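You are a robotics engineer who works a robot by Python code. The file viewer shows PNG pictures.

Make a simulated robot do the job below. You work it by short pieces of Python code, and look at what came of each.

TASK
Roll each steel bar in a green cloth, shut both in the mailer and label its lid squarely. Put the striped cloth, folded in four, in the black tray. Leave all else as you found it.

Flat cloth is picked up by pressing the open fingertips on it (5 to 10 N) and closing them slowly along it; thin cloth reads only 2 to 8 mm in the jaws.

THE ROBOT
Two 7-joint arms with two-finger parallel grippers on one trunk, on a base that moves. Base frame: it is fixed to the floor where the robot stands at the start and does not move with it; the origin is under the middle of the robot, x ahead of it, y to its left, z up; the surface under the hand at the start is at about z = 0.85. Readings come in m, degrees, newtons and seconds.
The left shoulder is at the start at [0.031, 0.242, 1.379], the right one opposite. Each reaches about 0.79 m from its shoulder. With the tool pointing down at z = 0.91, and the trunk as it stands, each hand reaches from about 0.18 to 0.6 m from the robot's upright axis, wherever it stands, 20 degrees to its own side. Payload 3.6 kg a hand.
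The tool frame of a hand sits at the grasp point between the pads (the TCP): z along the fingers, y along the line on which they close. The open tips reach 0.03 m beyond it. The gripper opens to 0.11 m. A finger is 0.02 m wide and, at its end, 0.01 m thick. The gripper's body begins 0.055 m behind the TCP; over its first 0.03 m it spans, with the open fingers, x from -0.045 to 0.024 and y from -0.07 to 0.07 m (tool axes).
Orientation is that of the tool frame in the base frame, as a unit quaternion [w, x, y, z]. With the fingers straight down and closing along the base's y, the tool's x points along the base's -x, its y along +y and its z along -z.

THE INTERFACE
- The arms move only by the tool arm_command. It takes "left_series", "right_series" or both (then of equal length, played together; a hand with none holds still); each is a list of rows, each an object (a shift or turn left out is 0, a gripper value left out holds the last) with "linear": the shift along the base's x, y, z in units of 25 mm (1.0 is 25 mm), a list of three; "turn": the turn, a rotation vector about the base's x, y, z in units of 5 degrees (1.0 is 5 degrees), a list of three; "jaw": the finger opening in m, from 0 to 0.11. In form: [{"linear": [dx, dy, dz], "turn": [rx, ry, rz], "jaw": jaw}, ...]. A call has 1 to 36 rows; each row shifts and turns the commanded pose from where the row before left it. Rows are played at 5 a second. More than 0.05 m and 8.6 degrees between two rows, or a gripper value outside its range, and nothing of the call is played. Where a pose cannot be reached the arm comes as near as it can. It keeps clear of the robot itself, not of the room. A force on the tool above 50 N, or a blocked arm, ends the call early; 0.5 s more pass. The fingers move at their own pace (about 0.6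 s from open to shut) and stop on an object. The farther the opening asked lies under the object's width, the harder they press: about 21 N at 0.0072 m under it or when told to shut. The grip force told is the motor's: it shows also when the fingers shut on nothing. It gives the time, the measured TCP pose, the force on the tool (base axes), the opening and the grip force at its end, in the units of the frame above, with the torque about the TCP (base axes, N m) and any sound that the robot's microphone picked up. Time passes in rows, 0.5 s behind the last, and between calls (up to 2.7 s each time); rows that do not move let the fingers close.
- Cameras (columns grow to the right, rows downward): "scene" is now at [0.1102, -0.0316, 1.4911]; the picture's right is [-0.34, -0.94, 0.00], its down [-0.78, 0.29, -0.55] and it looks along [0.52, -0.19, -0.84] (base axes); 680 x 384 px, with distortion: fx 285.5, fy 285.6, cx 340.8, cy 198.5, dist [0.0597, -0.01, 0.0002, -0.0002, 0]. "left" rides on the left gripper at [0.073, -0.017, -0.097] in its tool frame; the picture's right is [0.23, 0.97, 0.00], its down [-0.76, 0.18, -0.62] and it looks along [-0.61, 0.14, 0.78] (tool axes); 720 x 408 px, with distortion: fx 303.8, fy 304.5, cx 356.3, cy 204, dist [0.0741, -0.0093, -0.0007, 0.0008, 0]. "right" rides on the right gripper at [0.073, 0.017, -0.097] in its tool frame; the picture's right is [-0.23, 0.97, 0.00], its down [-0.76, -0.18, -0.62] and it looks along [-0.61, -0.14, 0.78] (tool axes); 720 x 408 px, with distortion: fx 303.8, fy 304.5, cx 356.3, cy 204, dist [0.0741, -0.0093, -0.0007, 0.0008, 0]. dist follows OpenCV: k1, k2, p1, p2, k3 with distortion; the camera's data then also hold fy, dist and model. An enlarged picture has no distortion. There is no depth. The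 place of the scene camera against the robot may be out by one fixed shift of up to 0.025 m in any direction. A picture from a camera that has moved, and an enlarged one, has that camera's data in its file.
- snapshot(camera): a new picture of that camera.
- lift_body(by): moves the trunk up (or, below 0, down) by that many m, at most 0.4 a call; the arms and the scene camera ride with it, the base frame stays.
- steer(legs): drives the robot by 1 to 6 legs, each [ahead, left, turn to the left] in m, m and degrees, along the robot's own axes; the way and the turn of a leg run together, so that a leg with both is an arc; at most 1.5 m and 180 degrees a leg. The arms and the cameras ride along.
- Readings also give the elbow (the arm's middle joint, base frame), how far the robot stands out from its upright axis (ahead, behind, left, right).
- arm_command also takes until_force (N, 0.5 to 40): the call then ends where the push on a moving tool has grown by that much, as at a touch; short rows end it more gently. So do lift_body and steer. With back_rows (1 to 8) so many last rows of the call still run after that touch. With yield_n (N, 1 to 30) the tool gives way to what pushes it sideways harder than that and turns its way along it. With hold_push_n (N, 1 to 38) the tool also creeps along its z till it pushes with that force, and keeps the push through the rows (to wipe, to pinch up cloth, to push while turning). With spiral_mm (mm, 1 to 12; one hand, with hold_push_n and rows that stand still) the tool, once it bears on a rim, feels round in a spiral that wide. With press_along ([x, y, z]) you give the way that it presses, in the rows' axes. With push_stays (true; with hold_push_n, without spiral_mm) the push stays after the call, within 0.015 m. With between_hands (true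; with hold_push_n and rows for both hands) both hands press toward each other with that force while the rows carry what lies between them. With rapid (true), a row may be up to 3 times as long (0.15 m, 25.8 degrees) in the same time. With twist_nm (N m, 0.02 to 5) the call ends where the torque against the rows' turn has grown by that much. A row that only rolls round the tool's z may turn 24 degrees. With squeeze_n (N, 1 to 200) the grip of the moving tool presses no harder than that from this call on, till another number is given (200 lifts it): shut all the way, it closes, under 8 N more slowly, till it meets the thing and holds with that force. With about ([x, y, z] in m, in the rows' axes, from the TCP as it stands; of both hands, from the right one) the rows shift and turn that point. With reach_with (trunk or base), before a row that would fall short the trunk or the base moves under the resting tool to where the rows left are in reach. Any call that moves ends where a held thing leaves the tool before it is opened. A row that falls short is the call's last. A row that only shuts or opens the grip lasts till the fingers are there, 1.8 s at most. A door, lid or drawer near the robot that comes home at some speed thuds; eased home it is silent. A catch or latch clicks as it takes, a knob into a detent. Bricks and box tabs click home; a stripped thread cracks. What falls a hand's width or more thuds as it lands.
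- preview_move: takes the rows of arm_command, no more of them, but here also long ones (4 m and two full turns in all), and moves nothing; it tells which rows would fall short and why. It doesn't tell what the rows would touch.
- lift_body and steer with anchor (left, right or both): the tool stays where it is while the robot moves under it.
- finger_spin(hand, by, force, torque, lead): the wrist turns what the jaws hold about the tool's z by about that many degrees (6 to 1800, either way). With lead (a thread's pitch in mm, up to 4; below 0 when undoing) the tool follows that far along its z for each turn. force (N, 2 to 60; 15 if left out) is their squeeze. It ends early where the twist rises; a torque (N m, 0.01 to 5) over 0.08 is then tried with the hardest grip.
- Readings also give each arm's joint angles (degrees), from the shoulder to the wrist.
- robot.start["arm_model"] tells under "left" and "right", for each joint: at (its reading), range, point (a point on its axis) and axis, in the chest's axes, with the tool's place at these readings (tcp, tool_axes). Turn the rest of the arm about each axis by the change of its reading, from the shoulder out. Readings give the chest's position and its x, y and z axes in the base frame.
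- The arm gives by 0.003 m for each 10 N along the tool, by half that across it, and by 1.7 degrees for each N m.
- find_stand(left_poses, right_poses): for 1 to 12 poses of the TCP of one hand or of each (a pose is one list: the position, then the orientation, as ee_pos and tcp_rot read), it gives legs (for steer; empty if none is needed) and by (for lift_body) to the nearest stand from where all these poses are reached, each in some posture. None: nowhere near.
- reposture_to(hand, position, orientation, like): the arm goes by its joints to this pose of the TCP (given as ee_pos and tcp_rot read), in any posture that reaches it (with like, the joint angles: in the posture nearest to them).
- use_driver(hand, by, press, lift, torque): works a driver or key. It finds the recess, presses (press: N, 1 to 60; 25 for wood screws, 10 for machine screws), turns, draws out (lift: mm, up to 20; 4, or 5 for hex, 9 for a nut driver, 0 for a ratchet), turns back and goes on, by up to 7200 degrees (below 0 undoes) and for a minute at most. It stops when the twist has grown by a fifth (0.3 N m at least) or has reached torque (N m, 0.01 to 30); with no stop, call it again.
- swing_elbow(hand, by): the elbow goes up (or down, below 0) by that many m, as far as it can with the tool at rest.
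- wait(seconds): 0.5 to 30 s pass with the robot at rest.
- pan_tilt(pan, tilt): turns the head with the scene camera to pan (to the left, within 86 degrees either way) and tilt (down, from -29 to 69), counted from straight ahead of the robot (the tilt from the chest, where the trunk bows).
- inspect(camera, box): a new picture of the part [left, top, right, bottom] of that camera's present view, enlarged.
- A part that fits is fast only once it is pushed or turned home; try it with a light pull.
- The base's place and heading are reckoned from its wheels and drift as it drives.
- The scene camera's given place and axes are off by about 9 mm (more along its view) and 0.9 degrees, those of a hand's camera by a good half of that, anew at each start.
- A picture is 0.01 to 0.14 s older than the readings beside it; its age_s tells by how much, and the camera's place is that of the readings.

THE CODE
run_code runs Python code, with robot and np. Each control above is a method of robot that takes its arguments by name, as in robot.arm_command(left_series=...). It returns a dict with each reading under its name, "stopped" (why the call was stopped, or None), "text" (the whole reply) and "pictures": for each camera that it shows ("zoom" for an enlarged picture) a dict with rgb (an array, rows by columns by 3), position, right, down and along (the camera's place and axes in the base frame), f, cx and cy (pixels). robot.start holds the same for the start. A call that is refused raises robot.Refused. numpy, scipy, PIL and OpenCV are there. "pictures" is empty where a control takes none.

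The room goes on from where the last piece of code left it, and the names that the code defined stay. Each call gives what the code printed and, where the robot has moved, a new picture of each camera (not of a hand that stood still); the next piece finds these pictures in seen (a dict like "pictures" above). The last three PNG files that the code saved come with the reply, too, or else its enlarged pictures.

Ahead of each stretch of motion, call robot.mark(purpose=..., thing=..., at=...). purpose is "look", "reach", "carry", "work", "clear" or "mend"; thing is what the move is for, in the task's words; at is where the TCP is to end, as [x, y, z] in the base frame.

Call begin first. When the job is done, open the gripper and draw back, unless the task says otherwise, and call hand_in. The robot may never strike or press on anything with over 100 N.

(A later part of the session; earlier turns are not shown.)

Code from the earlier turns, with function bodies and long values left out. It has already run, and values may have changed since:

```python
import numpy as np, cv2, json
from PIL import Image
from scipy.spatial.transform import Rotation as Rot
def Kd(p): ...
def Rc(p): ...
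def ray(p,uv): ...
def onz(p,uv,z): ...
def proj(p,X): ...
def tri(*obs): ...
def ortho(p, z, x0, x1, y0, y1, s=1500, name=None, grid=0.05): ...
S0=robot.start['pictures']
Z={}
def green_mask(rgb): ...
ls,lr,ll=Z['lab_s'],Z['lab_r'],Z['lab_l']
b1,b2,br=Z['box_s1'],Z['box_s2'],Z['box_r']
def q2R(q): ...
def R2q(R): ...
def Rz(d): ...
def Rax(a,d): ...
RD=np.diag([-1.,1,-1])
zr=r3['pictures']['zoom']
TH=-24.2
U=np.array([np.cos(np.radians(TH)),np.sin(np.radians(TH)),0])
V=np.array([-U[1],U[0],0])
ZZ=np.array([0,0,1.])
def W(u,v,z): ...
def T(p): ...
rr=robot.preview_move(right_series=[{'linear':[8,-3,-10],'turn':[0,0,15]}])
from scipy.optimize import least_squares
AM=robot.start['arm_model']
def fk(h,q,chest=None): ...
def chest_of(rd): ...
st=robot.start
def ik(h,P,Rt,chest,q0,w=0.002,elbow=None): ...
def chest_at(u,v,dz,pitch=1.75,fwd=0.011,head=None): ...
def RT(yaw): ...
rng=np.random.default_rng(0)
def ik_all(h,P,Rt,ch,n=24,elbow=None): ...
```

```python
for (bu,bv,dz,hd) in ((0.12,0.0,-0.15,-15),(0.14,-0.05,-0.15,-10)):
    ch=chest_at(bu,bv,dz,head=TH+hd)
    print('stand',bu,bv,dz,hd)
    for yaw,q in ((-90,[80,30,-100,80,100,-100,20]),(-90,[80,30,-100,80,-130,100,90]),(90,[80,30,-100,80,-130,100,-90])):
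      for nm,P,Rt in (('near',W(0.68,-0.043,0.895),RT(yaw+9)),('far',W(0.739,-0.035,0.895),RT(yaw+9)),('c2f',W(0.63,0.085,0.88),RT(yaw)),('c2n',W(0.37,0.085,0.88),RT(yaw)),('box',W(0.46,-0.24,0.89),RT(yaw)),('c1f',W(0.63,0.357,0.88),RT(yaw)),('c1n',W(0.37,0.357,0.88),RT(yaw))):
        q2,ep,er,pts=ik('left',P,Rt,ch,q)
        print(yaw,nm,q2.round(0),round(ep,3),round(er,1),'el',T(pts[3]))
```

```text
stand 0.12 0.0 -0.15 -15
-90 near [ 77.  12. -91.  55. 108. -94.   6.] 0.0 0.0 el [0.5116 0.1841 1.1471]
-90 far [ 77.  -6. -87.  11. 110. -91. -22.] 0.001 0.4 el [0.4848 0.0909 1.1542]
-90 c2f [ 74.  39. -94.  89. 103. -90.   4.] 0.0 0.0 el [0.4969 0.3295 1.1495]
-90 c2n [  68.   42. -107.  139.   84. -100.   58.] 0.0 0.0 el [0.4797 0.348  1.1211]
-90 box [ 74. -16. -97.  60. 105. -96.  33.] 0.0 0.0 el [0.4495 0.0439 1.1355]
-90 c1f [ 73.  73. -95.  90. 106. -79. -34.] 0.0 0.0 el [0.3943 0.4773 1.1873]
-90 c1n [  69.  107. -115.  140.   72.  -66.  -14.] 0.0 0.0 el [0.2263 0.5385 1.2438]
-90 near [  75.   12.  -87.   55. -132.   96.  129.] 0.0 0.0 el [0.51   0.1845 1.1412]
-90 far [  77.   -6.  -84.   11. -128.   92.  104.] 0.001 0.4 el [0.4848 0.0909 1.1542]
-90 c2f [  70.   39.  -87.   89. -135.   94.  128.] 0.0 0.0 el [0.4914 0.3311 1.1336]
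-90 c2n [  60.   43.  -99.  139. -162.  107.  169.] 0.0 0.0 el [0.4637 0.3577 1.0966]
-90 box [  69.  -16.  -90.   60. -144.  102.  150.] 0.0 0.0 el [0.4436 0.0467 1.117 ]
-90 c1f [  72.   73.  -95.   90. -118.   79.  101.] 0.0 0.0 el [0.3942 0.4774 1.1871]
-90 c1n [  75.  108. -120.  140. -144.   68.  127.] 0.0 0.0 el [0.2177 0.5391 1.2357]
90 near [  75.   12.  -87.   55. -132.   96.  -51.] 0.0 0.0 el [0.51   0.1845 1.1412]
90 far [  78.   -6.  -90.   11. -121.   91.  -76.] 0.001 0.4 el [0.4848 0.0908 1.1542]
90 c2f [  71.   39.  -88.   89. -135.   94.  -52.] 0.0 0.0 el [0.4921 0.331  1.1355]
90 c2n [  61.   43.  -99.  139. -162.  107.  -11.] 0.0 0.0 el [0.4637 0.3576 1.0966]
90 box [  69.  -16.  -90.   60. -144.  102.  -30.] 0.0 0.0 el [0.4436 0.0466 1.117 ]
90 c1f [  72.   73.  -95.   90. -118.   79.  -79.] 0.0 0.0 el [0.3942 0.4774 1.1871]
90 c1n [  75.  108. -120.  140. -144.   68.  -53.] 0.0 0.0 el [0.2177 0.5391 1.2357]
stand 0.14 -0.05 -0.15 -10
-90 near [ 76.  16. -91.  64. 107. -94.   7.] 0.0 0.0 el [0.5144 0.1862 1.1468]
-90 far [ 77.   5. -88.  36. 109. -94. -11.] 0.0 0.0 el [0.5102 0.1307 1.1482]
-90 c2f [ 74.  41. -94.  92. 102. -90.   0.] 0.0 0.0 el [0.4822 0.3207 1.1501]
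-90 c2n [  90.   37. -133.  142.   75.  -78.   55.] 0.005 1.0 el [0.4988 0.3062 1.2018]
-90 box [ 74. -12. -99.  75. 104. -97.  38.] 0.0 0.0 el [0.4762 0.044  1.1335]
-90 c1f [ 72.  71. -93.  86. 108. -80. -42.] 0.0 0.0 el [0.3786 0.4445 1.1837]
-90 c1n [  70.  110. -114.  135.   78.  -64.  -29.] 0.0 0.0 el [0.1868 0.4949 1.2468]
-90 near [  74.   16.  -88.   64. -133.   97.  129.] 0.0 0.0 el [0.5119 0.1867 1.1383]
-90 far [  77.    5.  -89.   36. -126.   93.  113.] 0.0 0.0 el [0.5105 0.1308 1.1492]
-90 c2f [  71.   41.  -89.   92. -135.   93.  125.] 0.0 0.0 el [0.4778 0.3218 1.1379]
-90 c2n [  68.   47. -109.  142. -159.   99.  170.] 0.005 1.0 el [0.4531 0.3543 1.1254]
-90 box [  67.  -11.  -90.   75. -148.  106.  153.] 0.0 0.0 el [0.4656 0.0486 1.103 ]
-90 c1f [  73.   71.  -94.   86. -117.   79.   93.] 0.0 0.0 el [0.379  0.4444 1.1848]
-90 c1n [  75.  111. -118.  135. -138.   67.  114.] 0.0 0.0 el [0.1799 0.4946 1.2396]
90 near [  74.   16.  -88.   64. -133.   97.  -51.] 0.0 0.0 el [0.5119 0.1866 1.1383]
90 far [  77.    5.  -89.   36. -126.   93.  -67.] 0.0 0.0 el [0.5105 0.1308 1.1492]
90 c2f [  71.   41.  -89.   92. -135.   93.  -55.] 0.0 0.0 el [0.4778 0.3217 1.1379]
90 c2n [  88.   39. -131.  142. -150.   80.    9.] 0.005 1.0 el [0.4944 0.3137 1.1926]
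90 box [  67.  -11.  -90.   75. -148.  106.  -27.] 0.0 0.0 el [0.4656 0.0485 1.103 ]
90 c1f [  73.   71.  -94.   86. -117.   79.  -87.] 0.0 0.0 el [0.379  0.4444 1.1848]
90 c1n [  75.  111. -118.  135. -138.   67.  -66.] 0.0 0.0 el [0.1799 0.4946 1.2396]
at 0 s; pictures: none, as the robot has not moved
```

```python
ch0=chest_of(st)
PL=np.array([0.40,0.21,1.17]);RL=Rz(-80)@RD
qL,ep,er,pts=ik('left',PL,RL,ch0,[80,45,-90,105,100,-95,10]);print(qL,ep,er,pts[3])
PR=np.array([0.27,-0.43,1.24]);RR=Rz(80)@RD
for seed in ([80,80,-90,120,100,-95,-20],[60,70,-70,120,110,-120,-20]):
    qR,ep,er,pts=ik('right',PR,RR,ch0,seed);print(qR,ep,er,pts[3])
qR=ik('right',PR,RR,ch0,[80,80,-90,120,100,-95,-20])[0]
for h,qe in (('left',qL),('right',qR)):
    q0=np.array(st[h+'_joint angles'])
    for a in np.linspace(0,1,9):
        P,Rt,pts=fk(h,q0+(qe-q0)*a,ch0);print(h,P,Rt[:,2].round(2),pts[3])
```

```text
[  91.427    49.4158  -93.2269  115.0928  121.5797 -105.236    18.9473] 9.919039299095168e-08 3.2469950342162106e-05 [0.2553 0.4602 1.3761]
[  84.6267   98.7373  -72.6662  129.5132  138.4145 -120.1256   -7.617 ] 2.795572836856903e-07 8.190000380591842e-05 [ 0.0115 -0.5538  1.39  ]
[  69.4486   99.8375  -59.1871  129.5128  137.1107 -115.8672  -10.3865] 1.4121700363106644e-07 1.5458240286605805e-05 [ 0.0094 -0.5529  1.4036]
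left [0.5379 0.1394 1.1304] [-0. -0. -1.] [0.2699 0.1286 1.2119]
left [0.5825 0.1482 1.2154] [ 0.29  0.   -0.96] [0.2943 0.1689 1.2269]
left [0.5991 0.1391 1.2867] [ 0.5  -0.01 -0.87] [0.3124 0.2106 1.2463]
left [0.5942 0.1205 1.3287] [ 0.61 -0.04 -0.79] [0.3234 0.2532 1.2687]
left [0.5757 0.1052 1.335 ] [ 0.63 -0.07 -0.77] [0.3266 0.2964 1.2928]
left [0.5485 0.1053 1.3096] [ 0.58 -0.08 -0.81] [0.3216 0.3396 1.3171]
left [0.5124 0.1267 1.2644] [ 0.45 -0.05 -0.89] [0.308  0.382  1.3401]
left [0.4637 0.1656 1.2137] [ 0.25 -0.01 -0.97] [0.2858 0.4226 1.3603]
left [0.4  0.21 1.17] [ 0.  0. -1.] [0.2553 0.4602 1.3761]
right [ 0.4515 -0.2535  1.1646] [-0.  0. -1.] [ 0.2527 -0.4617  1.3865]
right [ 0.4393 -0.1832  1.2019] [ 0.01  0.53 -0.85] [ 0.2283 -0.484   1.3824]
right [ 0.4554 -0.148   1.285 ] [ 0.19  0.87 -0.46] [ 0.2016 -0.5036  1.3794]
right [ 0.4976 -0.1783  1.3661] [ 0.52  0.85 -0.08] [ 0.1727 -0.5203  1.3777]
right [ 0.5361 -0.2613  1.3951] [0.84 0.55 0.03] [ 0.1423 -0.5339  1.3772]
right [ 0.5351 -0.3521  1.3606] [ 0.96  0.18 -0.21] [ 0.1105 -0.5441  1.3782]
right [ 0.4781 -0.4106  1.2958] [ 0.8  -0.03 -0.6 ] [ 0.0778 -0.5509  1.3806]
right [ 0.3788 -0.4297  1.248 ] [ 0.42 -0.05 -0.9 ] [ 0.0447 -0.5542  1.3846]
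right [ 0.27 -0.43  1.24] [ 0. -0. -1.] [ 0.0115 -0.5538  1.39  ]
at 0 s; pictures: none, as the robot has not moved
```

```python
LOG=[]
def keep(rd):
    global st
    st=rd;return rd
def brief(rd,hs=('left','right')):
    print('t',rd.get('t'),'stopped',rd.get('stopped'))
    for h in hs:
        if h+'_ee_pos' in rd:
            print(h,'T',T(rd[h+'_ee_pos']),'F',T(rd[h+'_contact_force']).round(1),'open',rd[h+'_opening'],'grip',rd[h+'_gripper_force'],'q',rd[h+'_joint angles'],'el',T(rd[h+'_elbow']).round(3))
    for ln in rd['text'].split('\n'):
        if not any(ln.startswith(k) for k in ('t:','left_','right_','trunk travel','robot x','stands out','chest','head pan')): print('  |',ln)
robot.mark(purpose='reach',thing='steel bar',at=PL.tolist())
keep(robot.reposture_to(hand='left',position=PL.tolist(),orientation=R2q(RL),like=qL.tolist()));brief(st,['left'])
robot.mark(purpose='clear',thing='mailer lid (right hand out of its way)',at=PR.tolist())
keep(robot.reposture_to(hand='right',position=PR.tolist(),orientation=R2q(RR),like=qR.tolist()));print(st['text'])
```

```text
t 3.2 stopped None
left T [0.2781 0.3563 1.1695] F [-0.8  0.3  0.7] open 0.11 grip 0.0 q [91.8, 49.7, -93.6, 115.5, 121.4, -104.8, 18.9] el [0.046 0.525 1.378]
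t: 8.4
left_ee_pos: [0.3997, 0.2107, 1.1699]
left_tcp_rot: [0.001, 0.643, 0.766, 0.001]
left_contact_force: [-0.7, -0.6, 0.7]
left_ft_torque: [0.0, -0.06, -0.02]
left_opening: 0.11
left_gripper_force: 0.1
left_joint angles: [91.6, 49.5, -93.7, 115.3, 121.2, -104.7, 18.8]
left_elbow: [0.2572, 0.4602, 1.3818]
right_ee_pos: [0.2692, -0.4311, 1.2392]
right_tcp_rot: [0.0, -0.642, 0.767, 0.0]
right_contact_force: [-0.1, -1.1, 0.0]
right_ft_torque: [-0.01, -0.02, -0.02]
right_opening: 0.1101
right_gripper_force: 0.0
right_joint angles: [83.0, 99.1, -71.6, 129.8, 137.7, -119.1, -8.2]
right_elbow: [0.0122, -0.5557, 1.3914]
trunk travel left (down, up): [-0.493, 0.27]
robot x, y, heading: [-0.0009, 0.0027, 0.1]
stands out: [0.471, 0.27, 0.524, 0.62]
chest position: [0.0106, -0.0008, 1.38]
chest axes: [[0.9996, 0.0, -0.0298], [0.0, 1.0, 0.0001], [0.0298, -0.0001, 0.9996]]
head pan, tilt: [-20.2, 56.7]
at 8 s; pictures: scene, right, left
```

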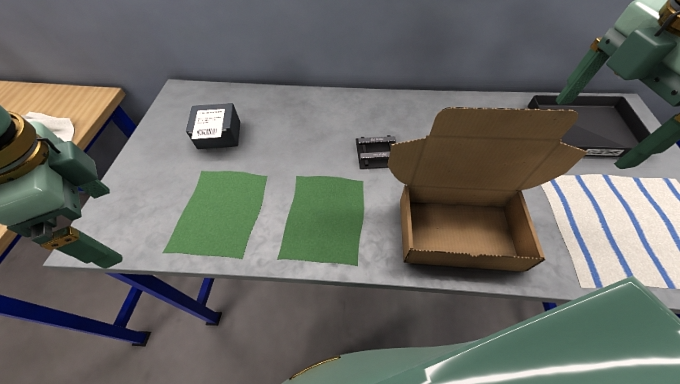

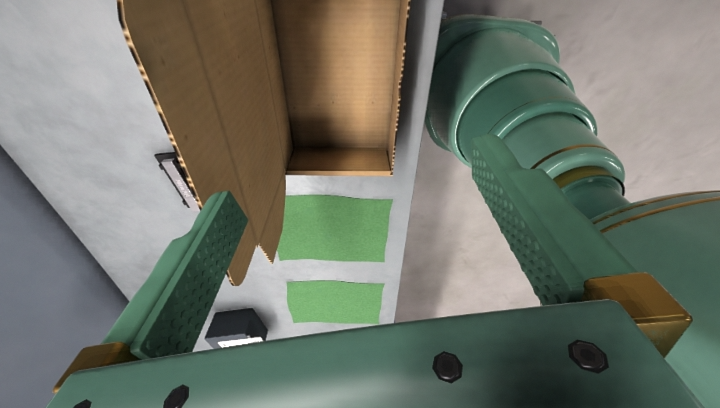

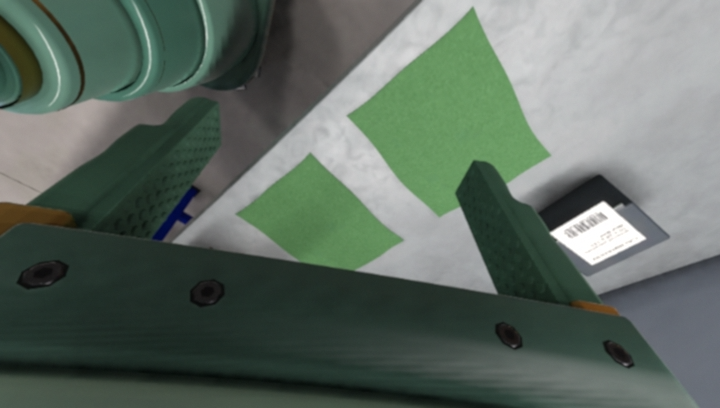

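```python
S1=dict(seen)
def axis_dist(p,uv,c=(0,0)):
    o,v=ray(p,uv);o2=o[:2]-np.array(c);t=-(o2@v[:2])/(v[:2]@v[:2]);X=o+t*v;return round(np.linalg.norm(X[:2]-np.array(c)),3),X.round(3)
for uv in [(5,109),(20,112),(55,111),(85,102),(130,101),(160,92),(215,89),(245,86)]: print('L',uv,axis_dist(S1['left'],uv))
for uv in [(430,135),(458,153),(470,167),(558,45),(572,78),(597,118),(624,168),(625,195)]: print('R',uv,axis_dist(S1['right'],uv))
Z['r1a']=robot.inspect(camera='right',box=[100,0,460,204])['pictures']['zoom']
Z['r1b']=robot.inspect(camera='right',box=[180,140,460,330])['pictures']['zoom']
Z['s1a']=robot.inspect(camera='scene',box=[380,90,600,280])['pictures']['zoom']
```

```text
L (5, 109) (np.float64(0.054), array([ 0.037, -0.039,  0.88 ]))
L (20, 112) (np.float64(0.063), array([ 0.044, -0.045,  0.87 ]))
L (55, 111) (np.float64(0.077), array([ 0.056, -0.053,  0.834]))
L (85, 102) (np.float64(0.083), array([ 0.061, -0.057,  0.784]))
L (130, 101) (np.float64(0.11), array([ 0.085, -0.07 ,  0.716]))
L (160, 92) (np.float64(0.123), array([ 0.098, -0.076,  0.638]))
L (215, 89) (np.float64(0.18), array([ 0.156, -0.091,  0.5  ]))
L (245, 86) (np.float64(0.223), array([ 0.203, -0.092,  0.412]))
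R (430, 135) (np.float64(0.198), array([0.197, 0.017, 0.392]))
R (458, 153) (np.float64(0.146), array([0.143, 0.026, 0.536]))
R (470, 167) (np.float64(0.135), array([0.133, 0.027, 0.619]))
R (558, 45) (np.float64(0.197), array([-0.136, -0.143,  0.493]))
R (572, 78) (np.float64(0.155), array([-0.116, -0.104,  0.6  ]))
R (597, 118) (np.float64(0.12), array([-0.094, -0.074,  0.736]))
R (624, 168) (np.float64(0.082), array([-0.068, -0.046,  0.864]))
R (625, 195) (np.float64(0.053), array([-0.046, -0.028,  0.908]))
at 8 s; pictures: 039_zoom.png, 040_zoom.png, 041_zoom.png
```

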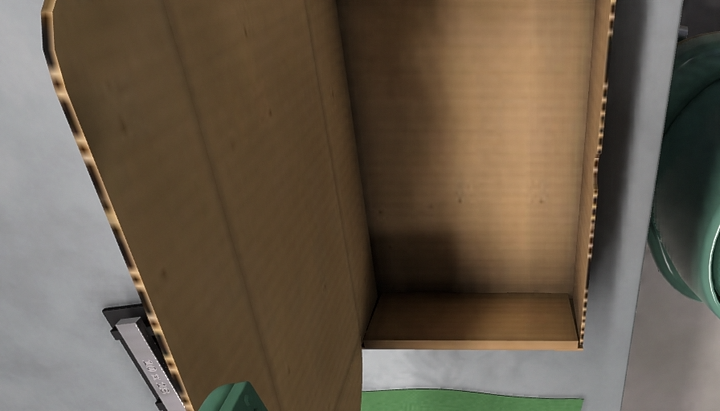

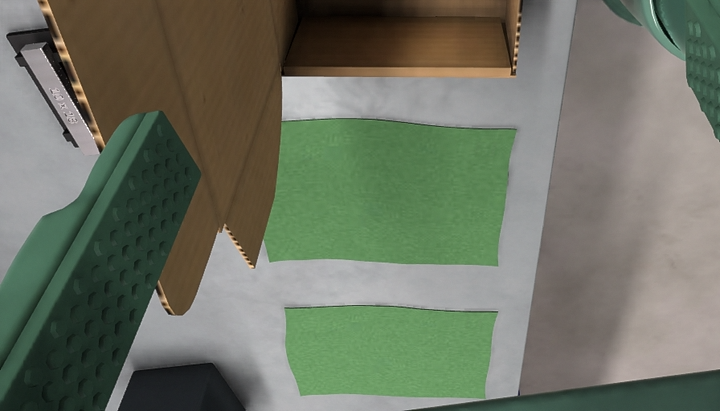

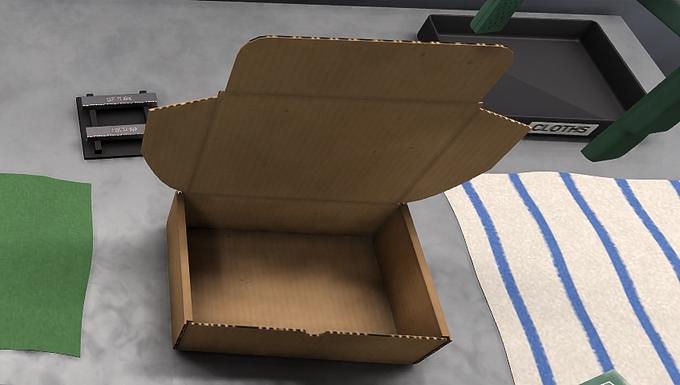

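```python
for uv in [(595,221),(620,208),(650,199),(690,191),(719,190),(705,385),(719,400)]: print('R',uv,axis_dist(S1['right'],uv))
im=S1['right']['rgb'].copy()
for z,rad,col in ((0.95,0.12,(255,0,0)),(1.0,0.12,(255,255,0)),(1.0,0.15,(0,0,255))):
    a=np.linspace(0,2*np.pi,100);P=np.c_[rad*np.cos(a),rad*np.sin(a),np.full(100,z)]
    for p in proj(S1['right'],P): cv2.circle(im,(int(p[0]),int(p[1])),1,col,-1)
Image.fromarray(im).resize((1080,612)).save('a.png')
ortho(S1['left'],0.85,0.25,0.95,-0.35,0.5,1100,'o3.png',0.1)
ortho(S1['right'],0.85,0.1,0.85,-0.6,0.4,1100,'o2.png',0.1)
```

```text
R (595, 221) (np.float64(0.004), array([0.003, 0.002, 0.921]))
R (620, 208) (np.float64(0.035), array([-0.031, -0.017,  0.923]))
R (650, 199) (np.float64(0.07), array([-0.059, -0.038,  0.938]))
R (690, 191) (np.float64(0.106), array([-0.085, -0.064,  0.963]))
R (719, 190) (np.float64(0.124), array([-0.097, -0.078,  0.986]))
R (705, 385) (np.float64(0.037), array([0.035, 0.014, 1.171]))
R (719, 400) (np.float64(0.036), array([0.034, 0.014, 1.186]))
at 8 s; pictures: a.png, o3.png, o2.png
```

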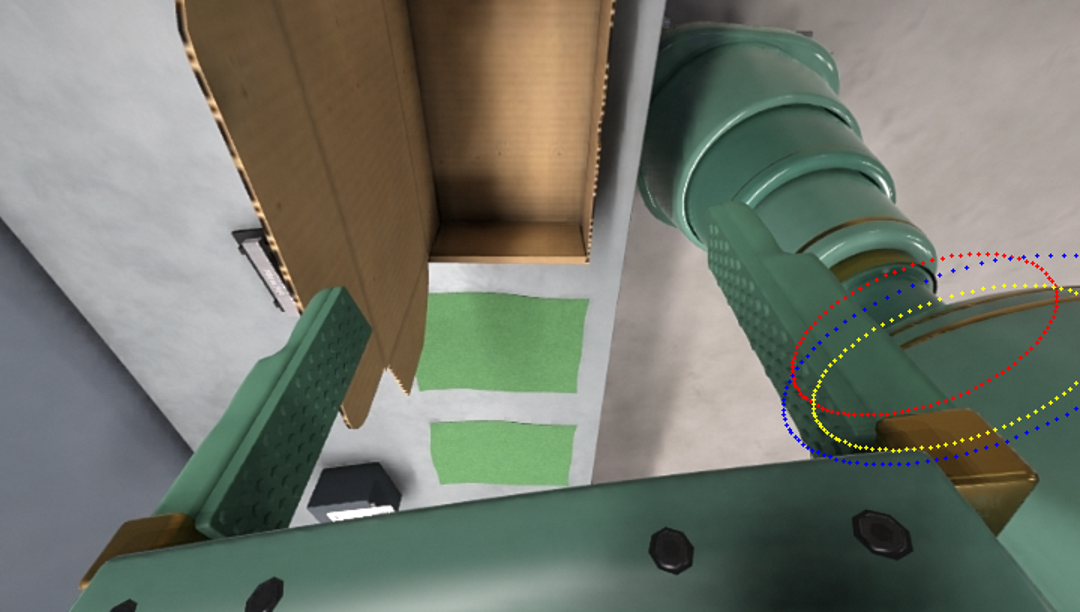

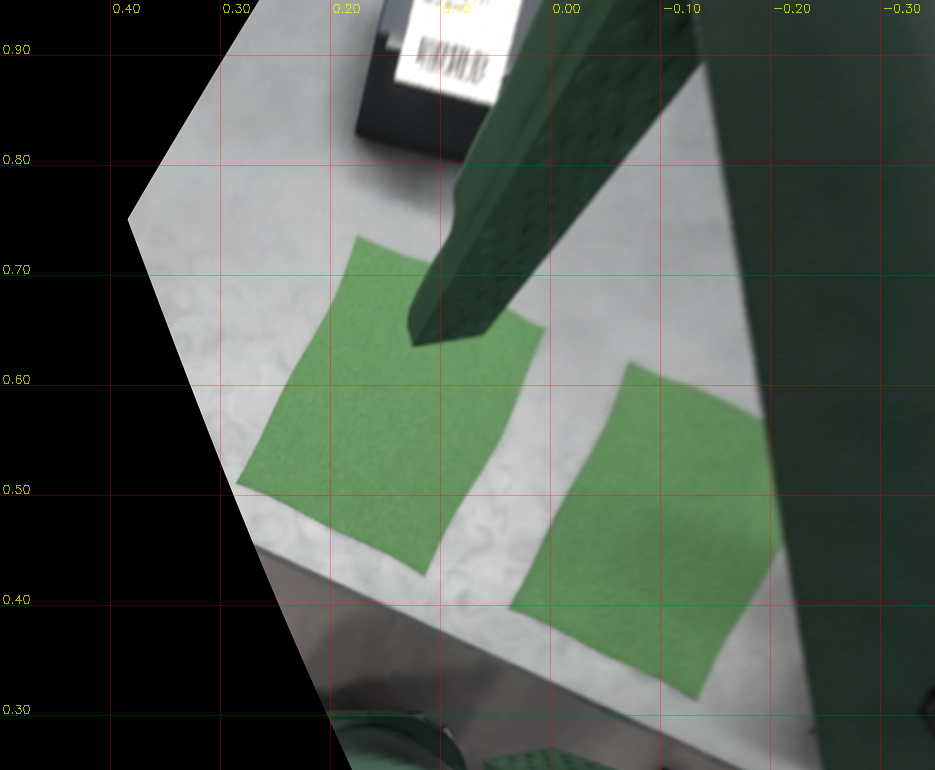

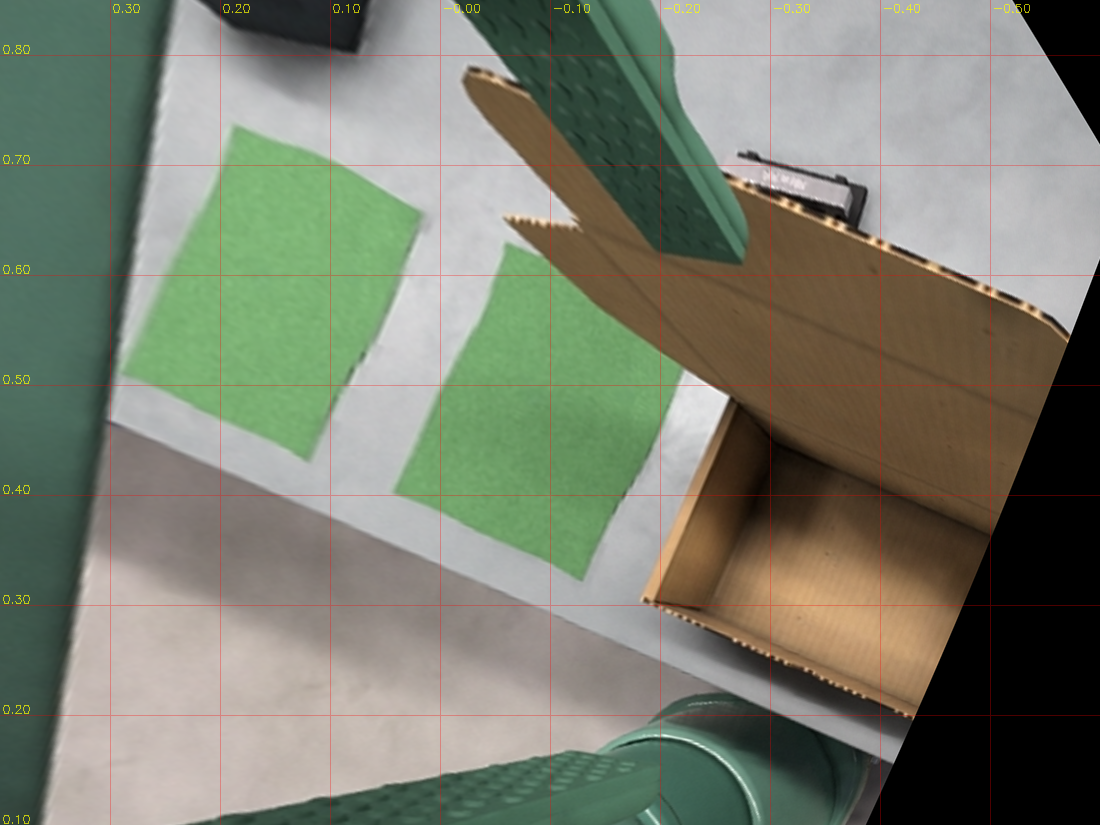

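```python
def gsoft(rgb):
    a=rgb.astype('f4');return (a[...,1]-0.5*(a[...,0]+a[...,2]))/(a.sum(-1)/3+20)
def corner(p,uv,rad=9):
    # sub-pixel corner of a green patch: two edge lines met
    g=gsoft(p['rgb']);k=8;u,v=int(round(uv[0])),int(round(uv[1]))
    M=np.array([[1/k,0,u-rad],[0,1/k,v-rad]],'f4');n=2*rad*k+1
    G=cv2.warpAffine(g,M,(n,n),flags=cv2.INTER_CUBIC|cv2.WARP_INVERSE_MAP,borderMode=cv2.BORDER_REPLICATE)
    lo,hi=np.percentile(G,20),np.percentile(G,95);m=(G>(lo+hi)/2).astype('u1')
    c=max(cv2.findContours(m,cv2.RETR_EXTERNAL,cv2.CHAIN_APPROX_NONE)[0],key=len)[:,0].astype(float)
    c=c[(c.min(1)>1)&(c.max(1)<n-2)]
    cen=np.argwhere(m).mean(0)[::-1];d=np.array([n/2,n/2])-cen;d/=np.linalg.norm(d)
    tip=c[np.argmax(c@d)];e=c-tip;r_=np.linalg.norm(e,axis=1);side=e[:,0]*d[1]-e[:,1]*d[0]
    A=[];b=[]
    for sg in (1,-1):
        q=c[(side*sg>0)&(r_>2*k)];mu=q.mean(0);nn=np.linalg.svd(q-mu)[2][1];A.append(nn);b.append(nn@mu)
    x=np.linalg.solve(A,b);return x/k+[u-rad,v-rad]
C0={'1fl':(0.733,0.172),'1fr':(0.652,0.003),'1nr':(0.43,0.11),'1nl':(0.51,0.283),'2fl':(0.622,-0.075),'2fr':(0.543,-0.25),'2nr':(0.32,-0.137),'2nl':(0.399,0.033)}
OBS=[]  # (cam, stand, pic, uv, id, sigma_px)
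guess={('scene',1):{'1fl':(201.5,171),'1fr':(267,176),'1nr':(242,258),'1nl':(164,251),'2fl':(296,175.5),'2fr':(364,180.5),'2nr':(357,265),'2nl':(278,259)},
('right',0):{'1fl':(688,166),'1fr':(563,144.5),'2fr':(378,114)},
('left',0):{'1fl':(347,187),'1fr':(227.5,108),'2fl':(155,66),'1nl':(487,42)},
('left',1):{'1fl':(551,155),'1fr':(439,216),'1nr':(347,116),'1nl':(473,6),'2fl':(403,240),'2nl':(311,152),'2nr':(235,213)},
('right',1):{'2nr':(393,199),'2nl':(384,262),'1nr':(384,284),'1nl':(379,323),'1fr':(287,281),'1fl':(293,323)}}
for (c,i),g in guess.items():
    p=(S0,S1)[i][c]
    for k_,uv in g.items():
        x=corner(p,uv,8);OBS.append((c,0,p,x,k_,0.5));print(c,i,k_,x.round(1),end='; ')
for c,p,uv,k_,sg in [('scene',ls,(359,279),'labR',2),('right',lr,(432,141),'labR',2),('left',ll,(275,170),'labR',2),('scene',ls,(189,293),'labL',2),('right',lr,(633,140),'labL',2),('left',ll,(542,263),'labL',2),
  ('scene',b2,(50,166),'dustLtop',2),('right',br,(629,255),'dustLtop',2),('right',Z['r1b'],(254,267),'dustLtop',2),
  ('scene',b2,(157,139),'lidTL',2),('right',br,(425,265),'lidTL',2),('right',Z['r1b'],(221,232),'lidTL',2),
  ('scene',b1,(114,101),'floorBL',3),('right',br,(526,79),'floorBL',3),('right',Z['r1a'],(378,294),'floorBL',2),
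  ('scene',b1,(96,37),'wallBLo',3),('right',Z['r1a'],(363,349),'wallBLo',2),('scene',b1,(111,274),'wallFLo',3),('right',Z['r1a'],(578,349),'wallFLo',2)]:
    OBS.append((c,0,p,np.array(uv,float),k_,sg))
CAL={c:np.zeros(6) for c in ('scene','left','right')};DR={0:np.zeros(3)}
def corr(p,c,e=None,dr=None):
    e=CAL[c] if e is None else e
    R0=Rc(p);R0=Rot.from_matrix(R0).as_matrix();R1=R0@Rot.from_rotvec(e[:3]).as_matrix();o=np.array(p['position'])+R0@e[3:]
    if dr is not None:
        Rb=Rz(np.degrees(dr[2]));R1=Rb@R1;o=Rb@o+[dr[0],dr[1],0]
    q=dict(p);q.update(position=o,right=R1[:,0],down=R1[:,1],along=R1[:,2]);return q
def BA(OBS,ztab=None,verbose=True,extra=None):
    ids=sorted({o[4] for o in OBS});stands=sorted({o[1] for o in OBS})[1:]
    X0=[]
    for k_ in ids:
        ob=[(corr(o[2],o[0]),o[3]) for o in OBS if o[4]==k_]
        X0.append(tri(*ob)[0] if len(ob)>1 else onz(ob[0][0],ob[0][1],0.85))
    cams=('scene','left','right');n0=19+3*len(stands)
    x0=np.r_[np.concatenate([CAL[c] for c in cams]),0.85,np.zeros(3*len(stands)),np.ravel(X0)]
    def un(x):
        return {c:x[6*i:6*i+6] for i,c in enumerate(cams)},x[18],{s_:x[19+3*i:22+3*i] for i,s_ in enumerate(stands)},dict(zip(ids,x[n0:].reshape(-1,3)))
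    def f(x):
        E,zt,D,X=un(x);r_=[];cache={}
        for c,s_,p,uv,k_,sg in OBS:
            if id(p) not in cache: cache[id(p)]=corr(p,c,E[c],D.get(s_))
            r_.append((proj(cache[id(p)],X[k_])[0]-uv)/sg)
        for c in cams:
            r_.append(E[c][:3]/np.radians(0.6 if c=='scene' else 0.35));r_.append(E[c][3:]/(0.012 if c=='scene' else 0.0035))
        r_.append([(X[k_][2]-zt)/0.0007 for k_ in ids if k_[0] in '12'])
        r_.append([(zt-0.85)/0.01 if ztab is None else (zt-ztab)/0.0005])
        for s_ in stands: r_.append(D[s_]/[0.01,0.01,0.015])
        if extra: r_.append(extra(X))
        return np.concatenate(r_)
    o=least_squares(f,x0,loss='soft_l1',x_scale=0.01,max_nfev=40);E,zt,D,X=un(o.x)
    if verbose:
        rr=o.fun[:2*len(OBS)].reshape(-1,2);print('\nrms',np.sqrt((rr**2).mean()),'zt',zt,D)
        for c in cams: print(c,np.degrees(E[c][:3]).round(2),(E[c][3:]*1000).round(1))
        print([(ob[0],ob[4],r_.round(1).tolist()) for ob,r_ in zip(OBS,rr) if np.abs(r_).max()>2])
    return E,zt,D,X
E,zt,D,X=BA(OBS);CAL.update(E)
for k_ in X: print(k_,T(X[k_]))
```

```text
scene 1 1fl [201.1 170.8]; scene 1 1fr [266.6 175.9]; scene 1 1nr [241.8 258.5]; scene 1 1nl [162.3 252.2]; scene 1 2fl [296.1 175.6]; scene 1 2fr [362.3 180.8]; scene 1 2nr [357.1 265.3]; scene 1 2nl [276.8 258.5]; right 0 1fl [686.3 166.6]; right 0 1fr [562.4 144.7]; right 0 2fr [377.1 113.8]; left 0 1fl [346.3 187.6]; left 0 1fr [226.7 108.7]; left 0 2fl [153.1  66.4]; left 0 1nl [487.6  42.9]; left 1 1fl [550.3 155. ]; left 1 1fr [438.8 216.3]; left 1 1nr [347.  115.5]; left 1 1nl [472.7   6.5]; left 1 2fl [403.4 239.9]; left 1 2nl [309.6 152.7]; left 1 2nr [235.4 213.7]; right 1 2nr [392.4 198.9]; right 1 2nl [383.9 261.6]; right 1 1nr [383.6 283.2]; right 1 1nl [354.8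 332.2]; right 1 1fr [286.5 281.8]; right 1 1fl [293.3 322.4]; 
rms 5.1630813681385845 zt 0.8562082802552967 {}
scene [ 0.08 -0.43  0.2 ] [-6.5 -1.9 -3.4]
left [-0.11  0.   -0.48] [4.  6.4 3.3]
right [-0.28 -0.39  0.51] [ 2.7 -6.2 -1.2]
[('right', '1nl', [47.0, -16.1]), ('scene', 'floorBL', [-3.0, -3.1])]
1fl [0.5996 0.4594 0.8567]
1fr [0.5952 0.2713 0.856 ]
1nl [0.3543 0.4663 0.8564]
1nr [0.3497 0.2777 0.856 ]
2fl [0.6002 0.1897 0.8563]
2fr [ 0.5945 -0.0001  0.8562]
2nl [0.3541 0.1954 0.8561]
2nr [0.3494 0.0071 0.8561]
dustLtop [ 0.5322 -0.0479  1.0668]
floorBL [ 0.526  -0.1159  0.8764]
labL [0.6501 0.4715 0.931 ]
labR [0.6645 0.3973 0.9306]
lidTL [ 0.532  -0.1104  1.0962]
wallBLo [ 0.5307 -0.0995  0.9337]
wallFLo [ 0.3662 -0.0993  0.9306]
at 8 s; pictures: none, as the robot has not moved
```

```python
OBS=[o for o in OBS if not (o[0]=='right' and o[4]=='1nl') and o[4]!='floorBL']
s1a=Z['s1a']
for c,p,uv,k_,sg in [('scene',s1a,(81,104),'barF_nl',1.5),('right',zr,(477,288),'barF_nl',2),('scene',s1a,(86,137),'barN_nl',1.5),('right',zr,(488,162),'barN_nl',2),('scene',s1a,(156,102),'barF_nr',1.5),('right',zr,(213,280),'barF_nr',2)]:
    OBS.append((c,0,p,np.array(uv,float),k_,sg))
E,zt,D,X=BA(OBS);CAL.update(E)
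for k_ in X: print(k_,T(X[k_]))
zc=corr(zr,'right')
for z in (0.875,0.88,0.885):
    for nm,pts in (('near',[(203,153),(488,162),(486,201),(205,192)]),('far',[(213,280),(477,288),(475,321),(214,313)])):
        P=np.array([T(onz(zc,p,z)) for p in pts]);d=P[1]-P[0]
        print(z,nm,P.mean(0),np.linalg.norm(d).round(4),np.linalg.norm(P[2]-P[3]).round(4),np.degrees(np.arctan2(d[1],d[0]))-90)
r1b=corr(Z['r1b'],'right');b2c=corr(b2,'scene')
for nm,uv in (('tuck top left-ish',(232,54)),('tuck top right',(590,68))):
    for uu in (0.53,0.55,0.57):
        o,v=ray(b2c,uv);t=(uu-o@U)/(v@U);print(nm,T(o+t*v))
o,v=ray(r1b,(165,308));
for vv in (-0.14,-0.16): t=(vv-o@V)/(v@V);print(T(o+t*v))
```

```text
rms 0.42301546650162314 zt 0.8563084258353612 {}
scene [ 0.06 -0.34  0.29] [-7.4 -1.7 -4.2]
left [-0.12  0.03 -0.43] [3.5 6.4 3. ]
right [-0.37 -0.41  0.54] [ 2.9 -6.9 -1. ]
[]
1fl [0.5999 0.4593 0.8568]
1fr [0.5952 0.2711 0.8561]
1nl [0.3542 0.4663 0.8563]
1nr [0.3495 0.2778 0.8562]
2fl [0.6001 0.1894 0.8564]
2fr [0.5945 0.     0.8563]
2nl [0.3539 0.1955 0.8563]
2nr [0.3491 0.0072 0.8562]
barF_nl [0.7183 0.0176 0.8797]
barF_nr [ 0.7409 -0.0918  0.8703]
barN_nl [0.6588 0.0091 0.8778]
dustLtop [ 0.532  -0.0479  1.0666]
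labL [0.6502 0.4711 0.9313]
labR [0.6645 0.3969 0.9308]
lidTL [ 0.5319 -0.1104  1.0958]
wallBLo [ 0.5303 -0.0997  0.9339]
wallFLo [ 0.3659 -0.0993  0.9305]
0.875 near [ 0.6772 -0.0437  0.875 ] 0.1101 0.1113 8.255697471645789
0.875 far [ 0.7382 -0.0354  0.875 ] 0.1109 0.1122 8.147689798672488
0.88 near [ 0.674  -0.0439  0.88  ] 0.1087 0.1099 8.255697471645831
0.88 far [ 0.7343 -0.0357  0.88  ] 0.1095 0.1107 8.147689798672488
0.885 near [ 0.6709 -0.0441  0.885 ] 0.1073 0.1084 8.255697471645803
0.885 far [ 0.7303 -0.036   0.885 ] 0.108 0.1093 8.147689798672545
tuck top left-ish [ 0.53   -0.1364  1.1639]
tuck top left-ish [ 0.55  -0.144  1.148]
tuck top left-ish [ 0.57   -0.1517  1.1321]
tuck top right [ 0.53   -0.3315  1.1638]
tuck top right [ 0.55   -0.3485  1.148 ]
tuck top right [ 0.57   -0.3655  1.1321]
[ 0.5307 -0.14    1.1654]
[ 0.5209 -0.16    1.1803]
at 8 s; pictures: none, as the robot has not moved
```

```python
def leg_to(u,v,hd):
    x,y,h=st['robot x, y, heading'];d=W(u,v,0)-[x,y,0];th=TH+hd-h
    k=1 if abs(th)<1e-3 else np.radians(th/2)/np.sin(np.radians(th/2))
    b=Rz(-h-th/2)@d*k;return [float(b[0]),float(b[1]),float(th)]
def base(): 
    x,y,h=st['robot x, y, heading'];return T([x,y,0])[:2],h-TH
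lg=leg_to(0.13,-0.05,-15);print(lg)
robot.mark(purpose='reach',thing='steel bar',at=W(0.675,-0.044,0.9).tolist())
keep(robot.steer(legs=[lg]));brief(st);print(base())
if st['stopped'] is None:
    keep(robot.lift_body(by=-0.15));brief(st);print(st['chest position'],st['chest axes'])
    keep(robot.pan_tilt(pan=30,tilt=52))
```

```text
[0.12979986313906175, -0.06386210534786095, -39.300000000000004]
t 11.0 stopped None
left T [0.5748 0.0411 1.1697] F [ 0.3 -0.6 -0.6] open 0.11 grip 0.1 q [91.6, 49.5, -93.7, 115.3, 121.2, -104.7, 18.8] el [0.506 0.321 1.379]
right T [ 0.2763 -0.5386  1.2391] F [ 0.4  0.1 -0.2] open 0.1101 grip 0.1 q [83.0, 99.0, -71.5, 129.8, 137.7, -119.2, -8.0] el [-0.01  -0.588  1.393]
(array([ 0.1285, -0.0517]), -15.7)
t 13.4 stopped None
left T [0.5751 0.042  1.0199] F [-0.4  0.1 -0.6] open 0.11 grip 0.1 q [97.0, 52.1, -94.4, 122.2, 121.0, -104.6, 23.0] el [0.524 0.326 1.229]
right T [ 0.2742 -0.539   1.0908] F [-0.5  0.2 -0.8] open 0.1101 grip 0.0 q [40.4, 118.0, -37.2, 134.5, 132.9, -88.6, -28.2] el [-0.006 -0.56   1.349]
[0.1302, -0.127, 1.2308] [[0.7616, -0.6384, -0.111], [0.6424, 0.7663, 0.0001], [0.085, -0.0714, 0.9938]]
at 15 s; pictures: scene, right, left
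```

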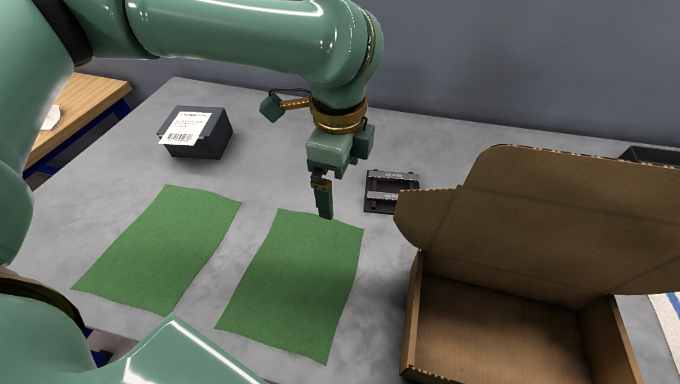

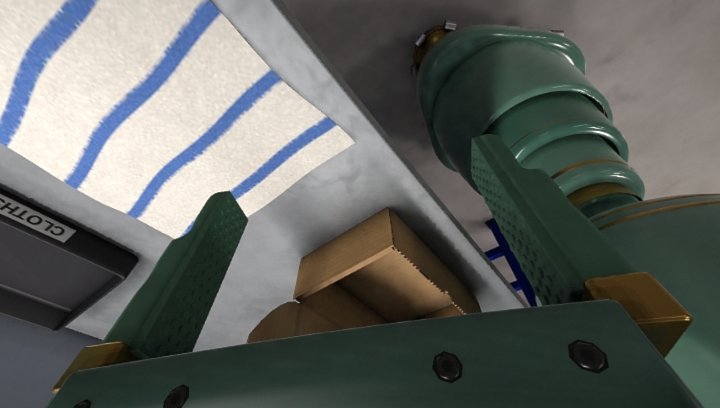

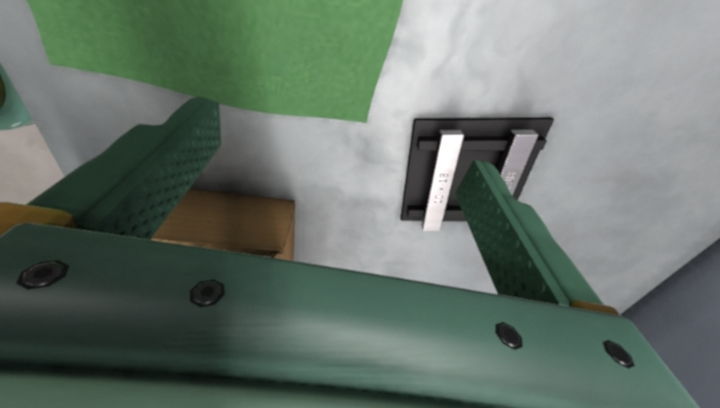

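```python
S2=dict(seen)
Z['bars_l']=robot.inspect(camera='left',box=[370,105,600,240])['pictures']['zoom']
Z['bars_s']=robot.inspect(camera='scene',box=[335,158,448,222])['pictures']['zoom']
for c,g in {'scene':{'1fl':(165,185),'1fr':(242,203),'1nr':(166,315),'1nl':(73,288),'2fl':(279,209),'2fr':(364,229),'2nr':(325,365),'2nl':(216,327)},'left':{'2fr':(366,122),'2nr':(52,64)}}.items():
    for k_,uv in g.items():
        if k_=='1nr': continue
        x=corner(S2[c],uv,8);OBS.append((c,1,S2[c],x,k_,0.5));print(c,k_,x.round(1),proj(corr(S2[c],c),X[k_])[0].round(1))
```

```text
scene 1fl [165.5 183.8] [163.4 185.1]
scene 1fr [241.3 202.1] [240.3 202.8]
scene 1nl [ 69.5 288.4] [ 68.2 290.1]
scene 2fl [278.1 207.7] [276.5 208.2]
scene 2fr [363.4 229. ] [362.5 228.5]
scene 2nr [325.5 365.4] [325.4 363.3]
scene 2nl [213.5 328.2] [213.6 327.9]
left 2fr [365.7 122. ] [367.6 118.7]
left 2nr [50.2 64.1] [54.3 62.7]
at 15 s; pictures: 046_zoom.png, 047_zoom.png
```

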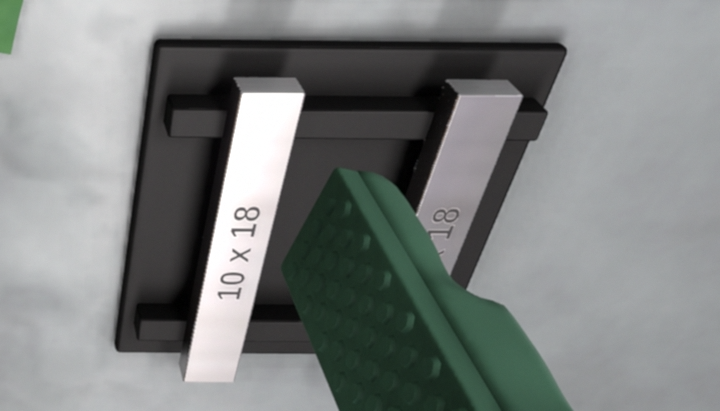

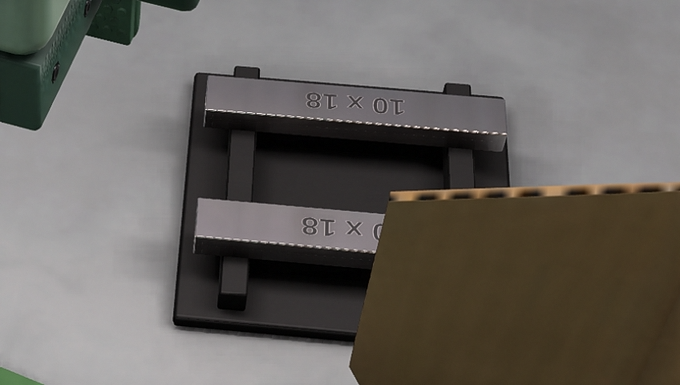

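```python
bl,bs=Z['bars_l'],Z['bars_s']
for c,s_,p,uv,k_,sg in [('left',1,bl,(241,92),'barN_nl',1.5),('left',1,bl,(305,93),'barN_fl',1.5),('left',1,bl,(186,381),'barN_nr',1.5),('left',1,bl,(233,382),'barN_fr',1.5),
 ('left',1,bl,(458,95),'barF_nl',1.5),('left',1,bl,(523,96),'barF_fl',1.5),
 ('scene',1,bs,(195,237),'barN_nl',2),('scene',1,bs,(198,198),'barN_fl',2),('scene',1,bs,(205,109),'barF_nl',2),('scene',1,bs,(208,75),'barF_fl',2),('scene',1,bs,(507,133),'barF_nr',2),('scene',1,bs,(504,98),'barF_fr',2),('scene',1,bs,(389,196),'dustLtop',3),
 ('right',0,zr,(203,153),'barN_nr',2),('right',0,zr,(486,201),'barN_fl',2),('right',0,zr,(205,192),'barN_fr',2),('right',0,zr,(475,321),'barF_fl',2),('right',0,zr,(214,313),'barF_fr',2)]:
    OBS.append((c,s_,p,np.array(uv,float),k_,sg))
def extra(X):
    return np.array([(np.linalg.norm(X[b+'_'+a+'l']-X[b+'_'+a+'r'])-0.11)/0.0007 for b in ('barN','barF') for a in 'nf']+[(X[k][2]-X['barN_nl'][2])/0.0005 for k in X if k.startswith('bar')])
E,zt,D,X=BA(OBS,extra=extra);CAL.update(E)
def tocur(P,d): return Rz(-np.degrees(d[2]))@(P-[d[0],d[1],0])
XC={k:T(tocur(X[k],D[1])) for k in X}
for k_ in XC: print(k_,XC[k_])
for b in ('barN','barF'):
    c_=np.mean([XC[k] for k in XC if k.startswith(b)],0);d=XC[b+'_nl']+XC[b+'_fl']-XC[b+'_nr']-XC[b+'_fr'];print(b,c_,np.degrees(np.arctan2(d[1],d[0]))-90)
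```

```text
rms 0.46408757438612697 zt 0.8573939905958563 {1: array([ 0.0005, -0.0034,  0.0111])}
scene [ 0.26 -0.38  0.31] [-7.3  0.7 -2.9]
left [-0.33  0.1  -0.42] [2.8 5.1 2.3]
right [-0.42 -0.44  0.54] [ 3.5 -6.9 -1.7]
[]
1fl [0.603  0.4553 0.8579]
1fr [0.596  0.2674 0.8574]
1nl [0.3574 0.4648 0.8571]
1nr [0.3506 0.2766 0.8573]
2fl [0.6003 0.1858 0.8575]
2fr [ 0.5927 -0.0026  0.8572]
2nl [0.3539 0.1945 0.8574]
2nr [0.3467 0.0064 0.8576]
barF_fl [0.7327 0.0147 0.8815]
barF_fr [ 0.7474 -0.0942  0.8814]
barF_nl [0.715  0.0125 0.8815]
barF_nr [ 0.73   -0.0962  0.8814]
barN_fl [0.673  0.0072 0.8814]
barN_fr [ 0.687  -0.1017  0.8814]
barN_nl [0.6556 0.005  0.8814]
barN_nr [ 0.6705 -0.1036  0.8813]
dustLtop [ 0.5295 -0.0503  1.0665]
labL [0.6532 0.4663 0.9324]
labR [0.6665 0.3919 0.932 ]
lidTL [ 0.5286 -0.113   1.0959]
wallBLo [ 0.5272 -0.1022  0.9338]
wallFLo [ 0.3625 -0.0998  0.9305]
barN [ 0.6715 -0.0483  0.8814] 7.579558642364404
barF [ 0.7313 -0.0408  0.8815] 7.778616516106055
at 15 s; pictures: none, as the robot has not moved
```

```python
def orthoT(p,c,z,u0,u1,v0,v1,s=2500,name=None,grid=0.05):
    q=corr(p,c);Ri=Rz(-TH);q=dict(q)
    for k in ('position','right','down','along'): q[k]=Ri@np.array(q[k])
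    return ortho(q,z,u0,u1,v0,v1,s,name,grid)
zz=robot.inspect(camera='scene',box=[190,190,400,375])['pictures']['zoom']
z2=robot.inspect(camera='left',box=[200,30,420,155])['pictures']['zoom']
Image.fromarray(z2['rgb']).resize((1440,816),Image.LANCZOS).save('b.png')
orthoT(zz,'scene',0.857,0.32,0.64,-0.04,0.23,2600,'a.png',0.02);
```

```text
at 15 s; pictures: b.png, a.png
```

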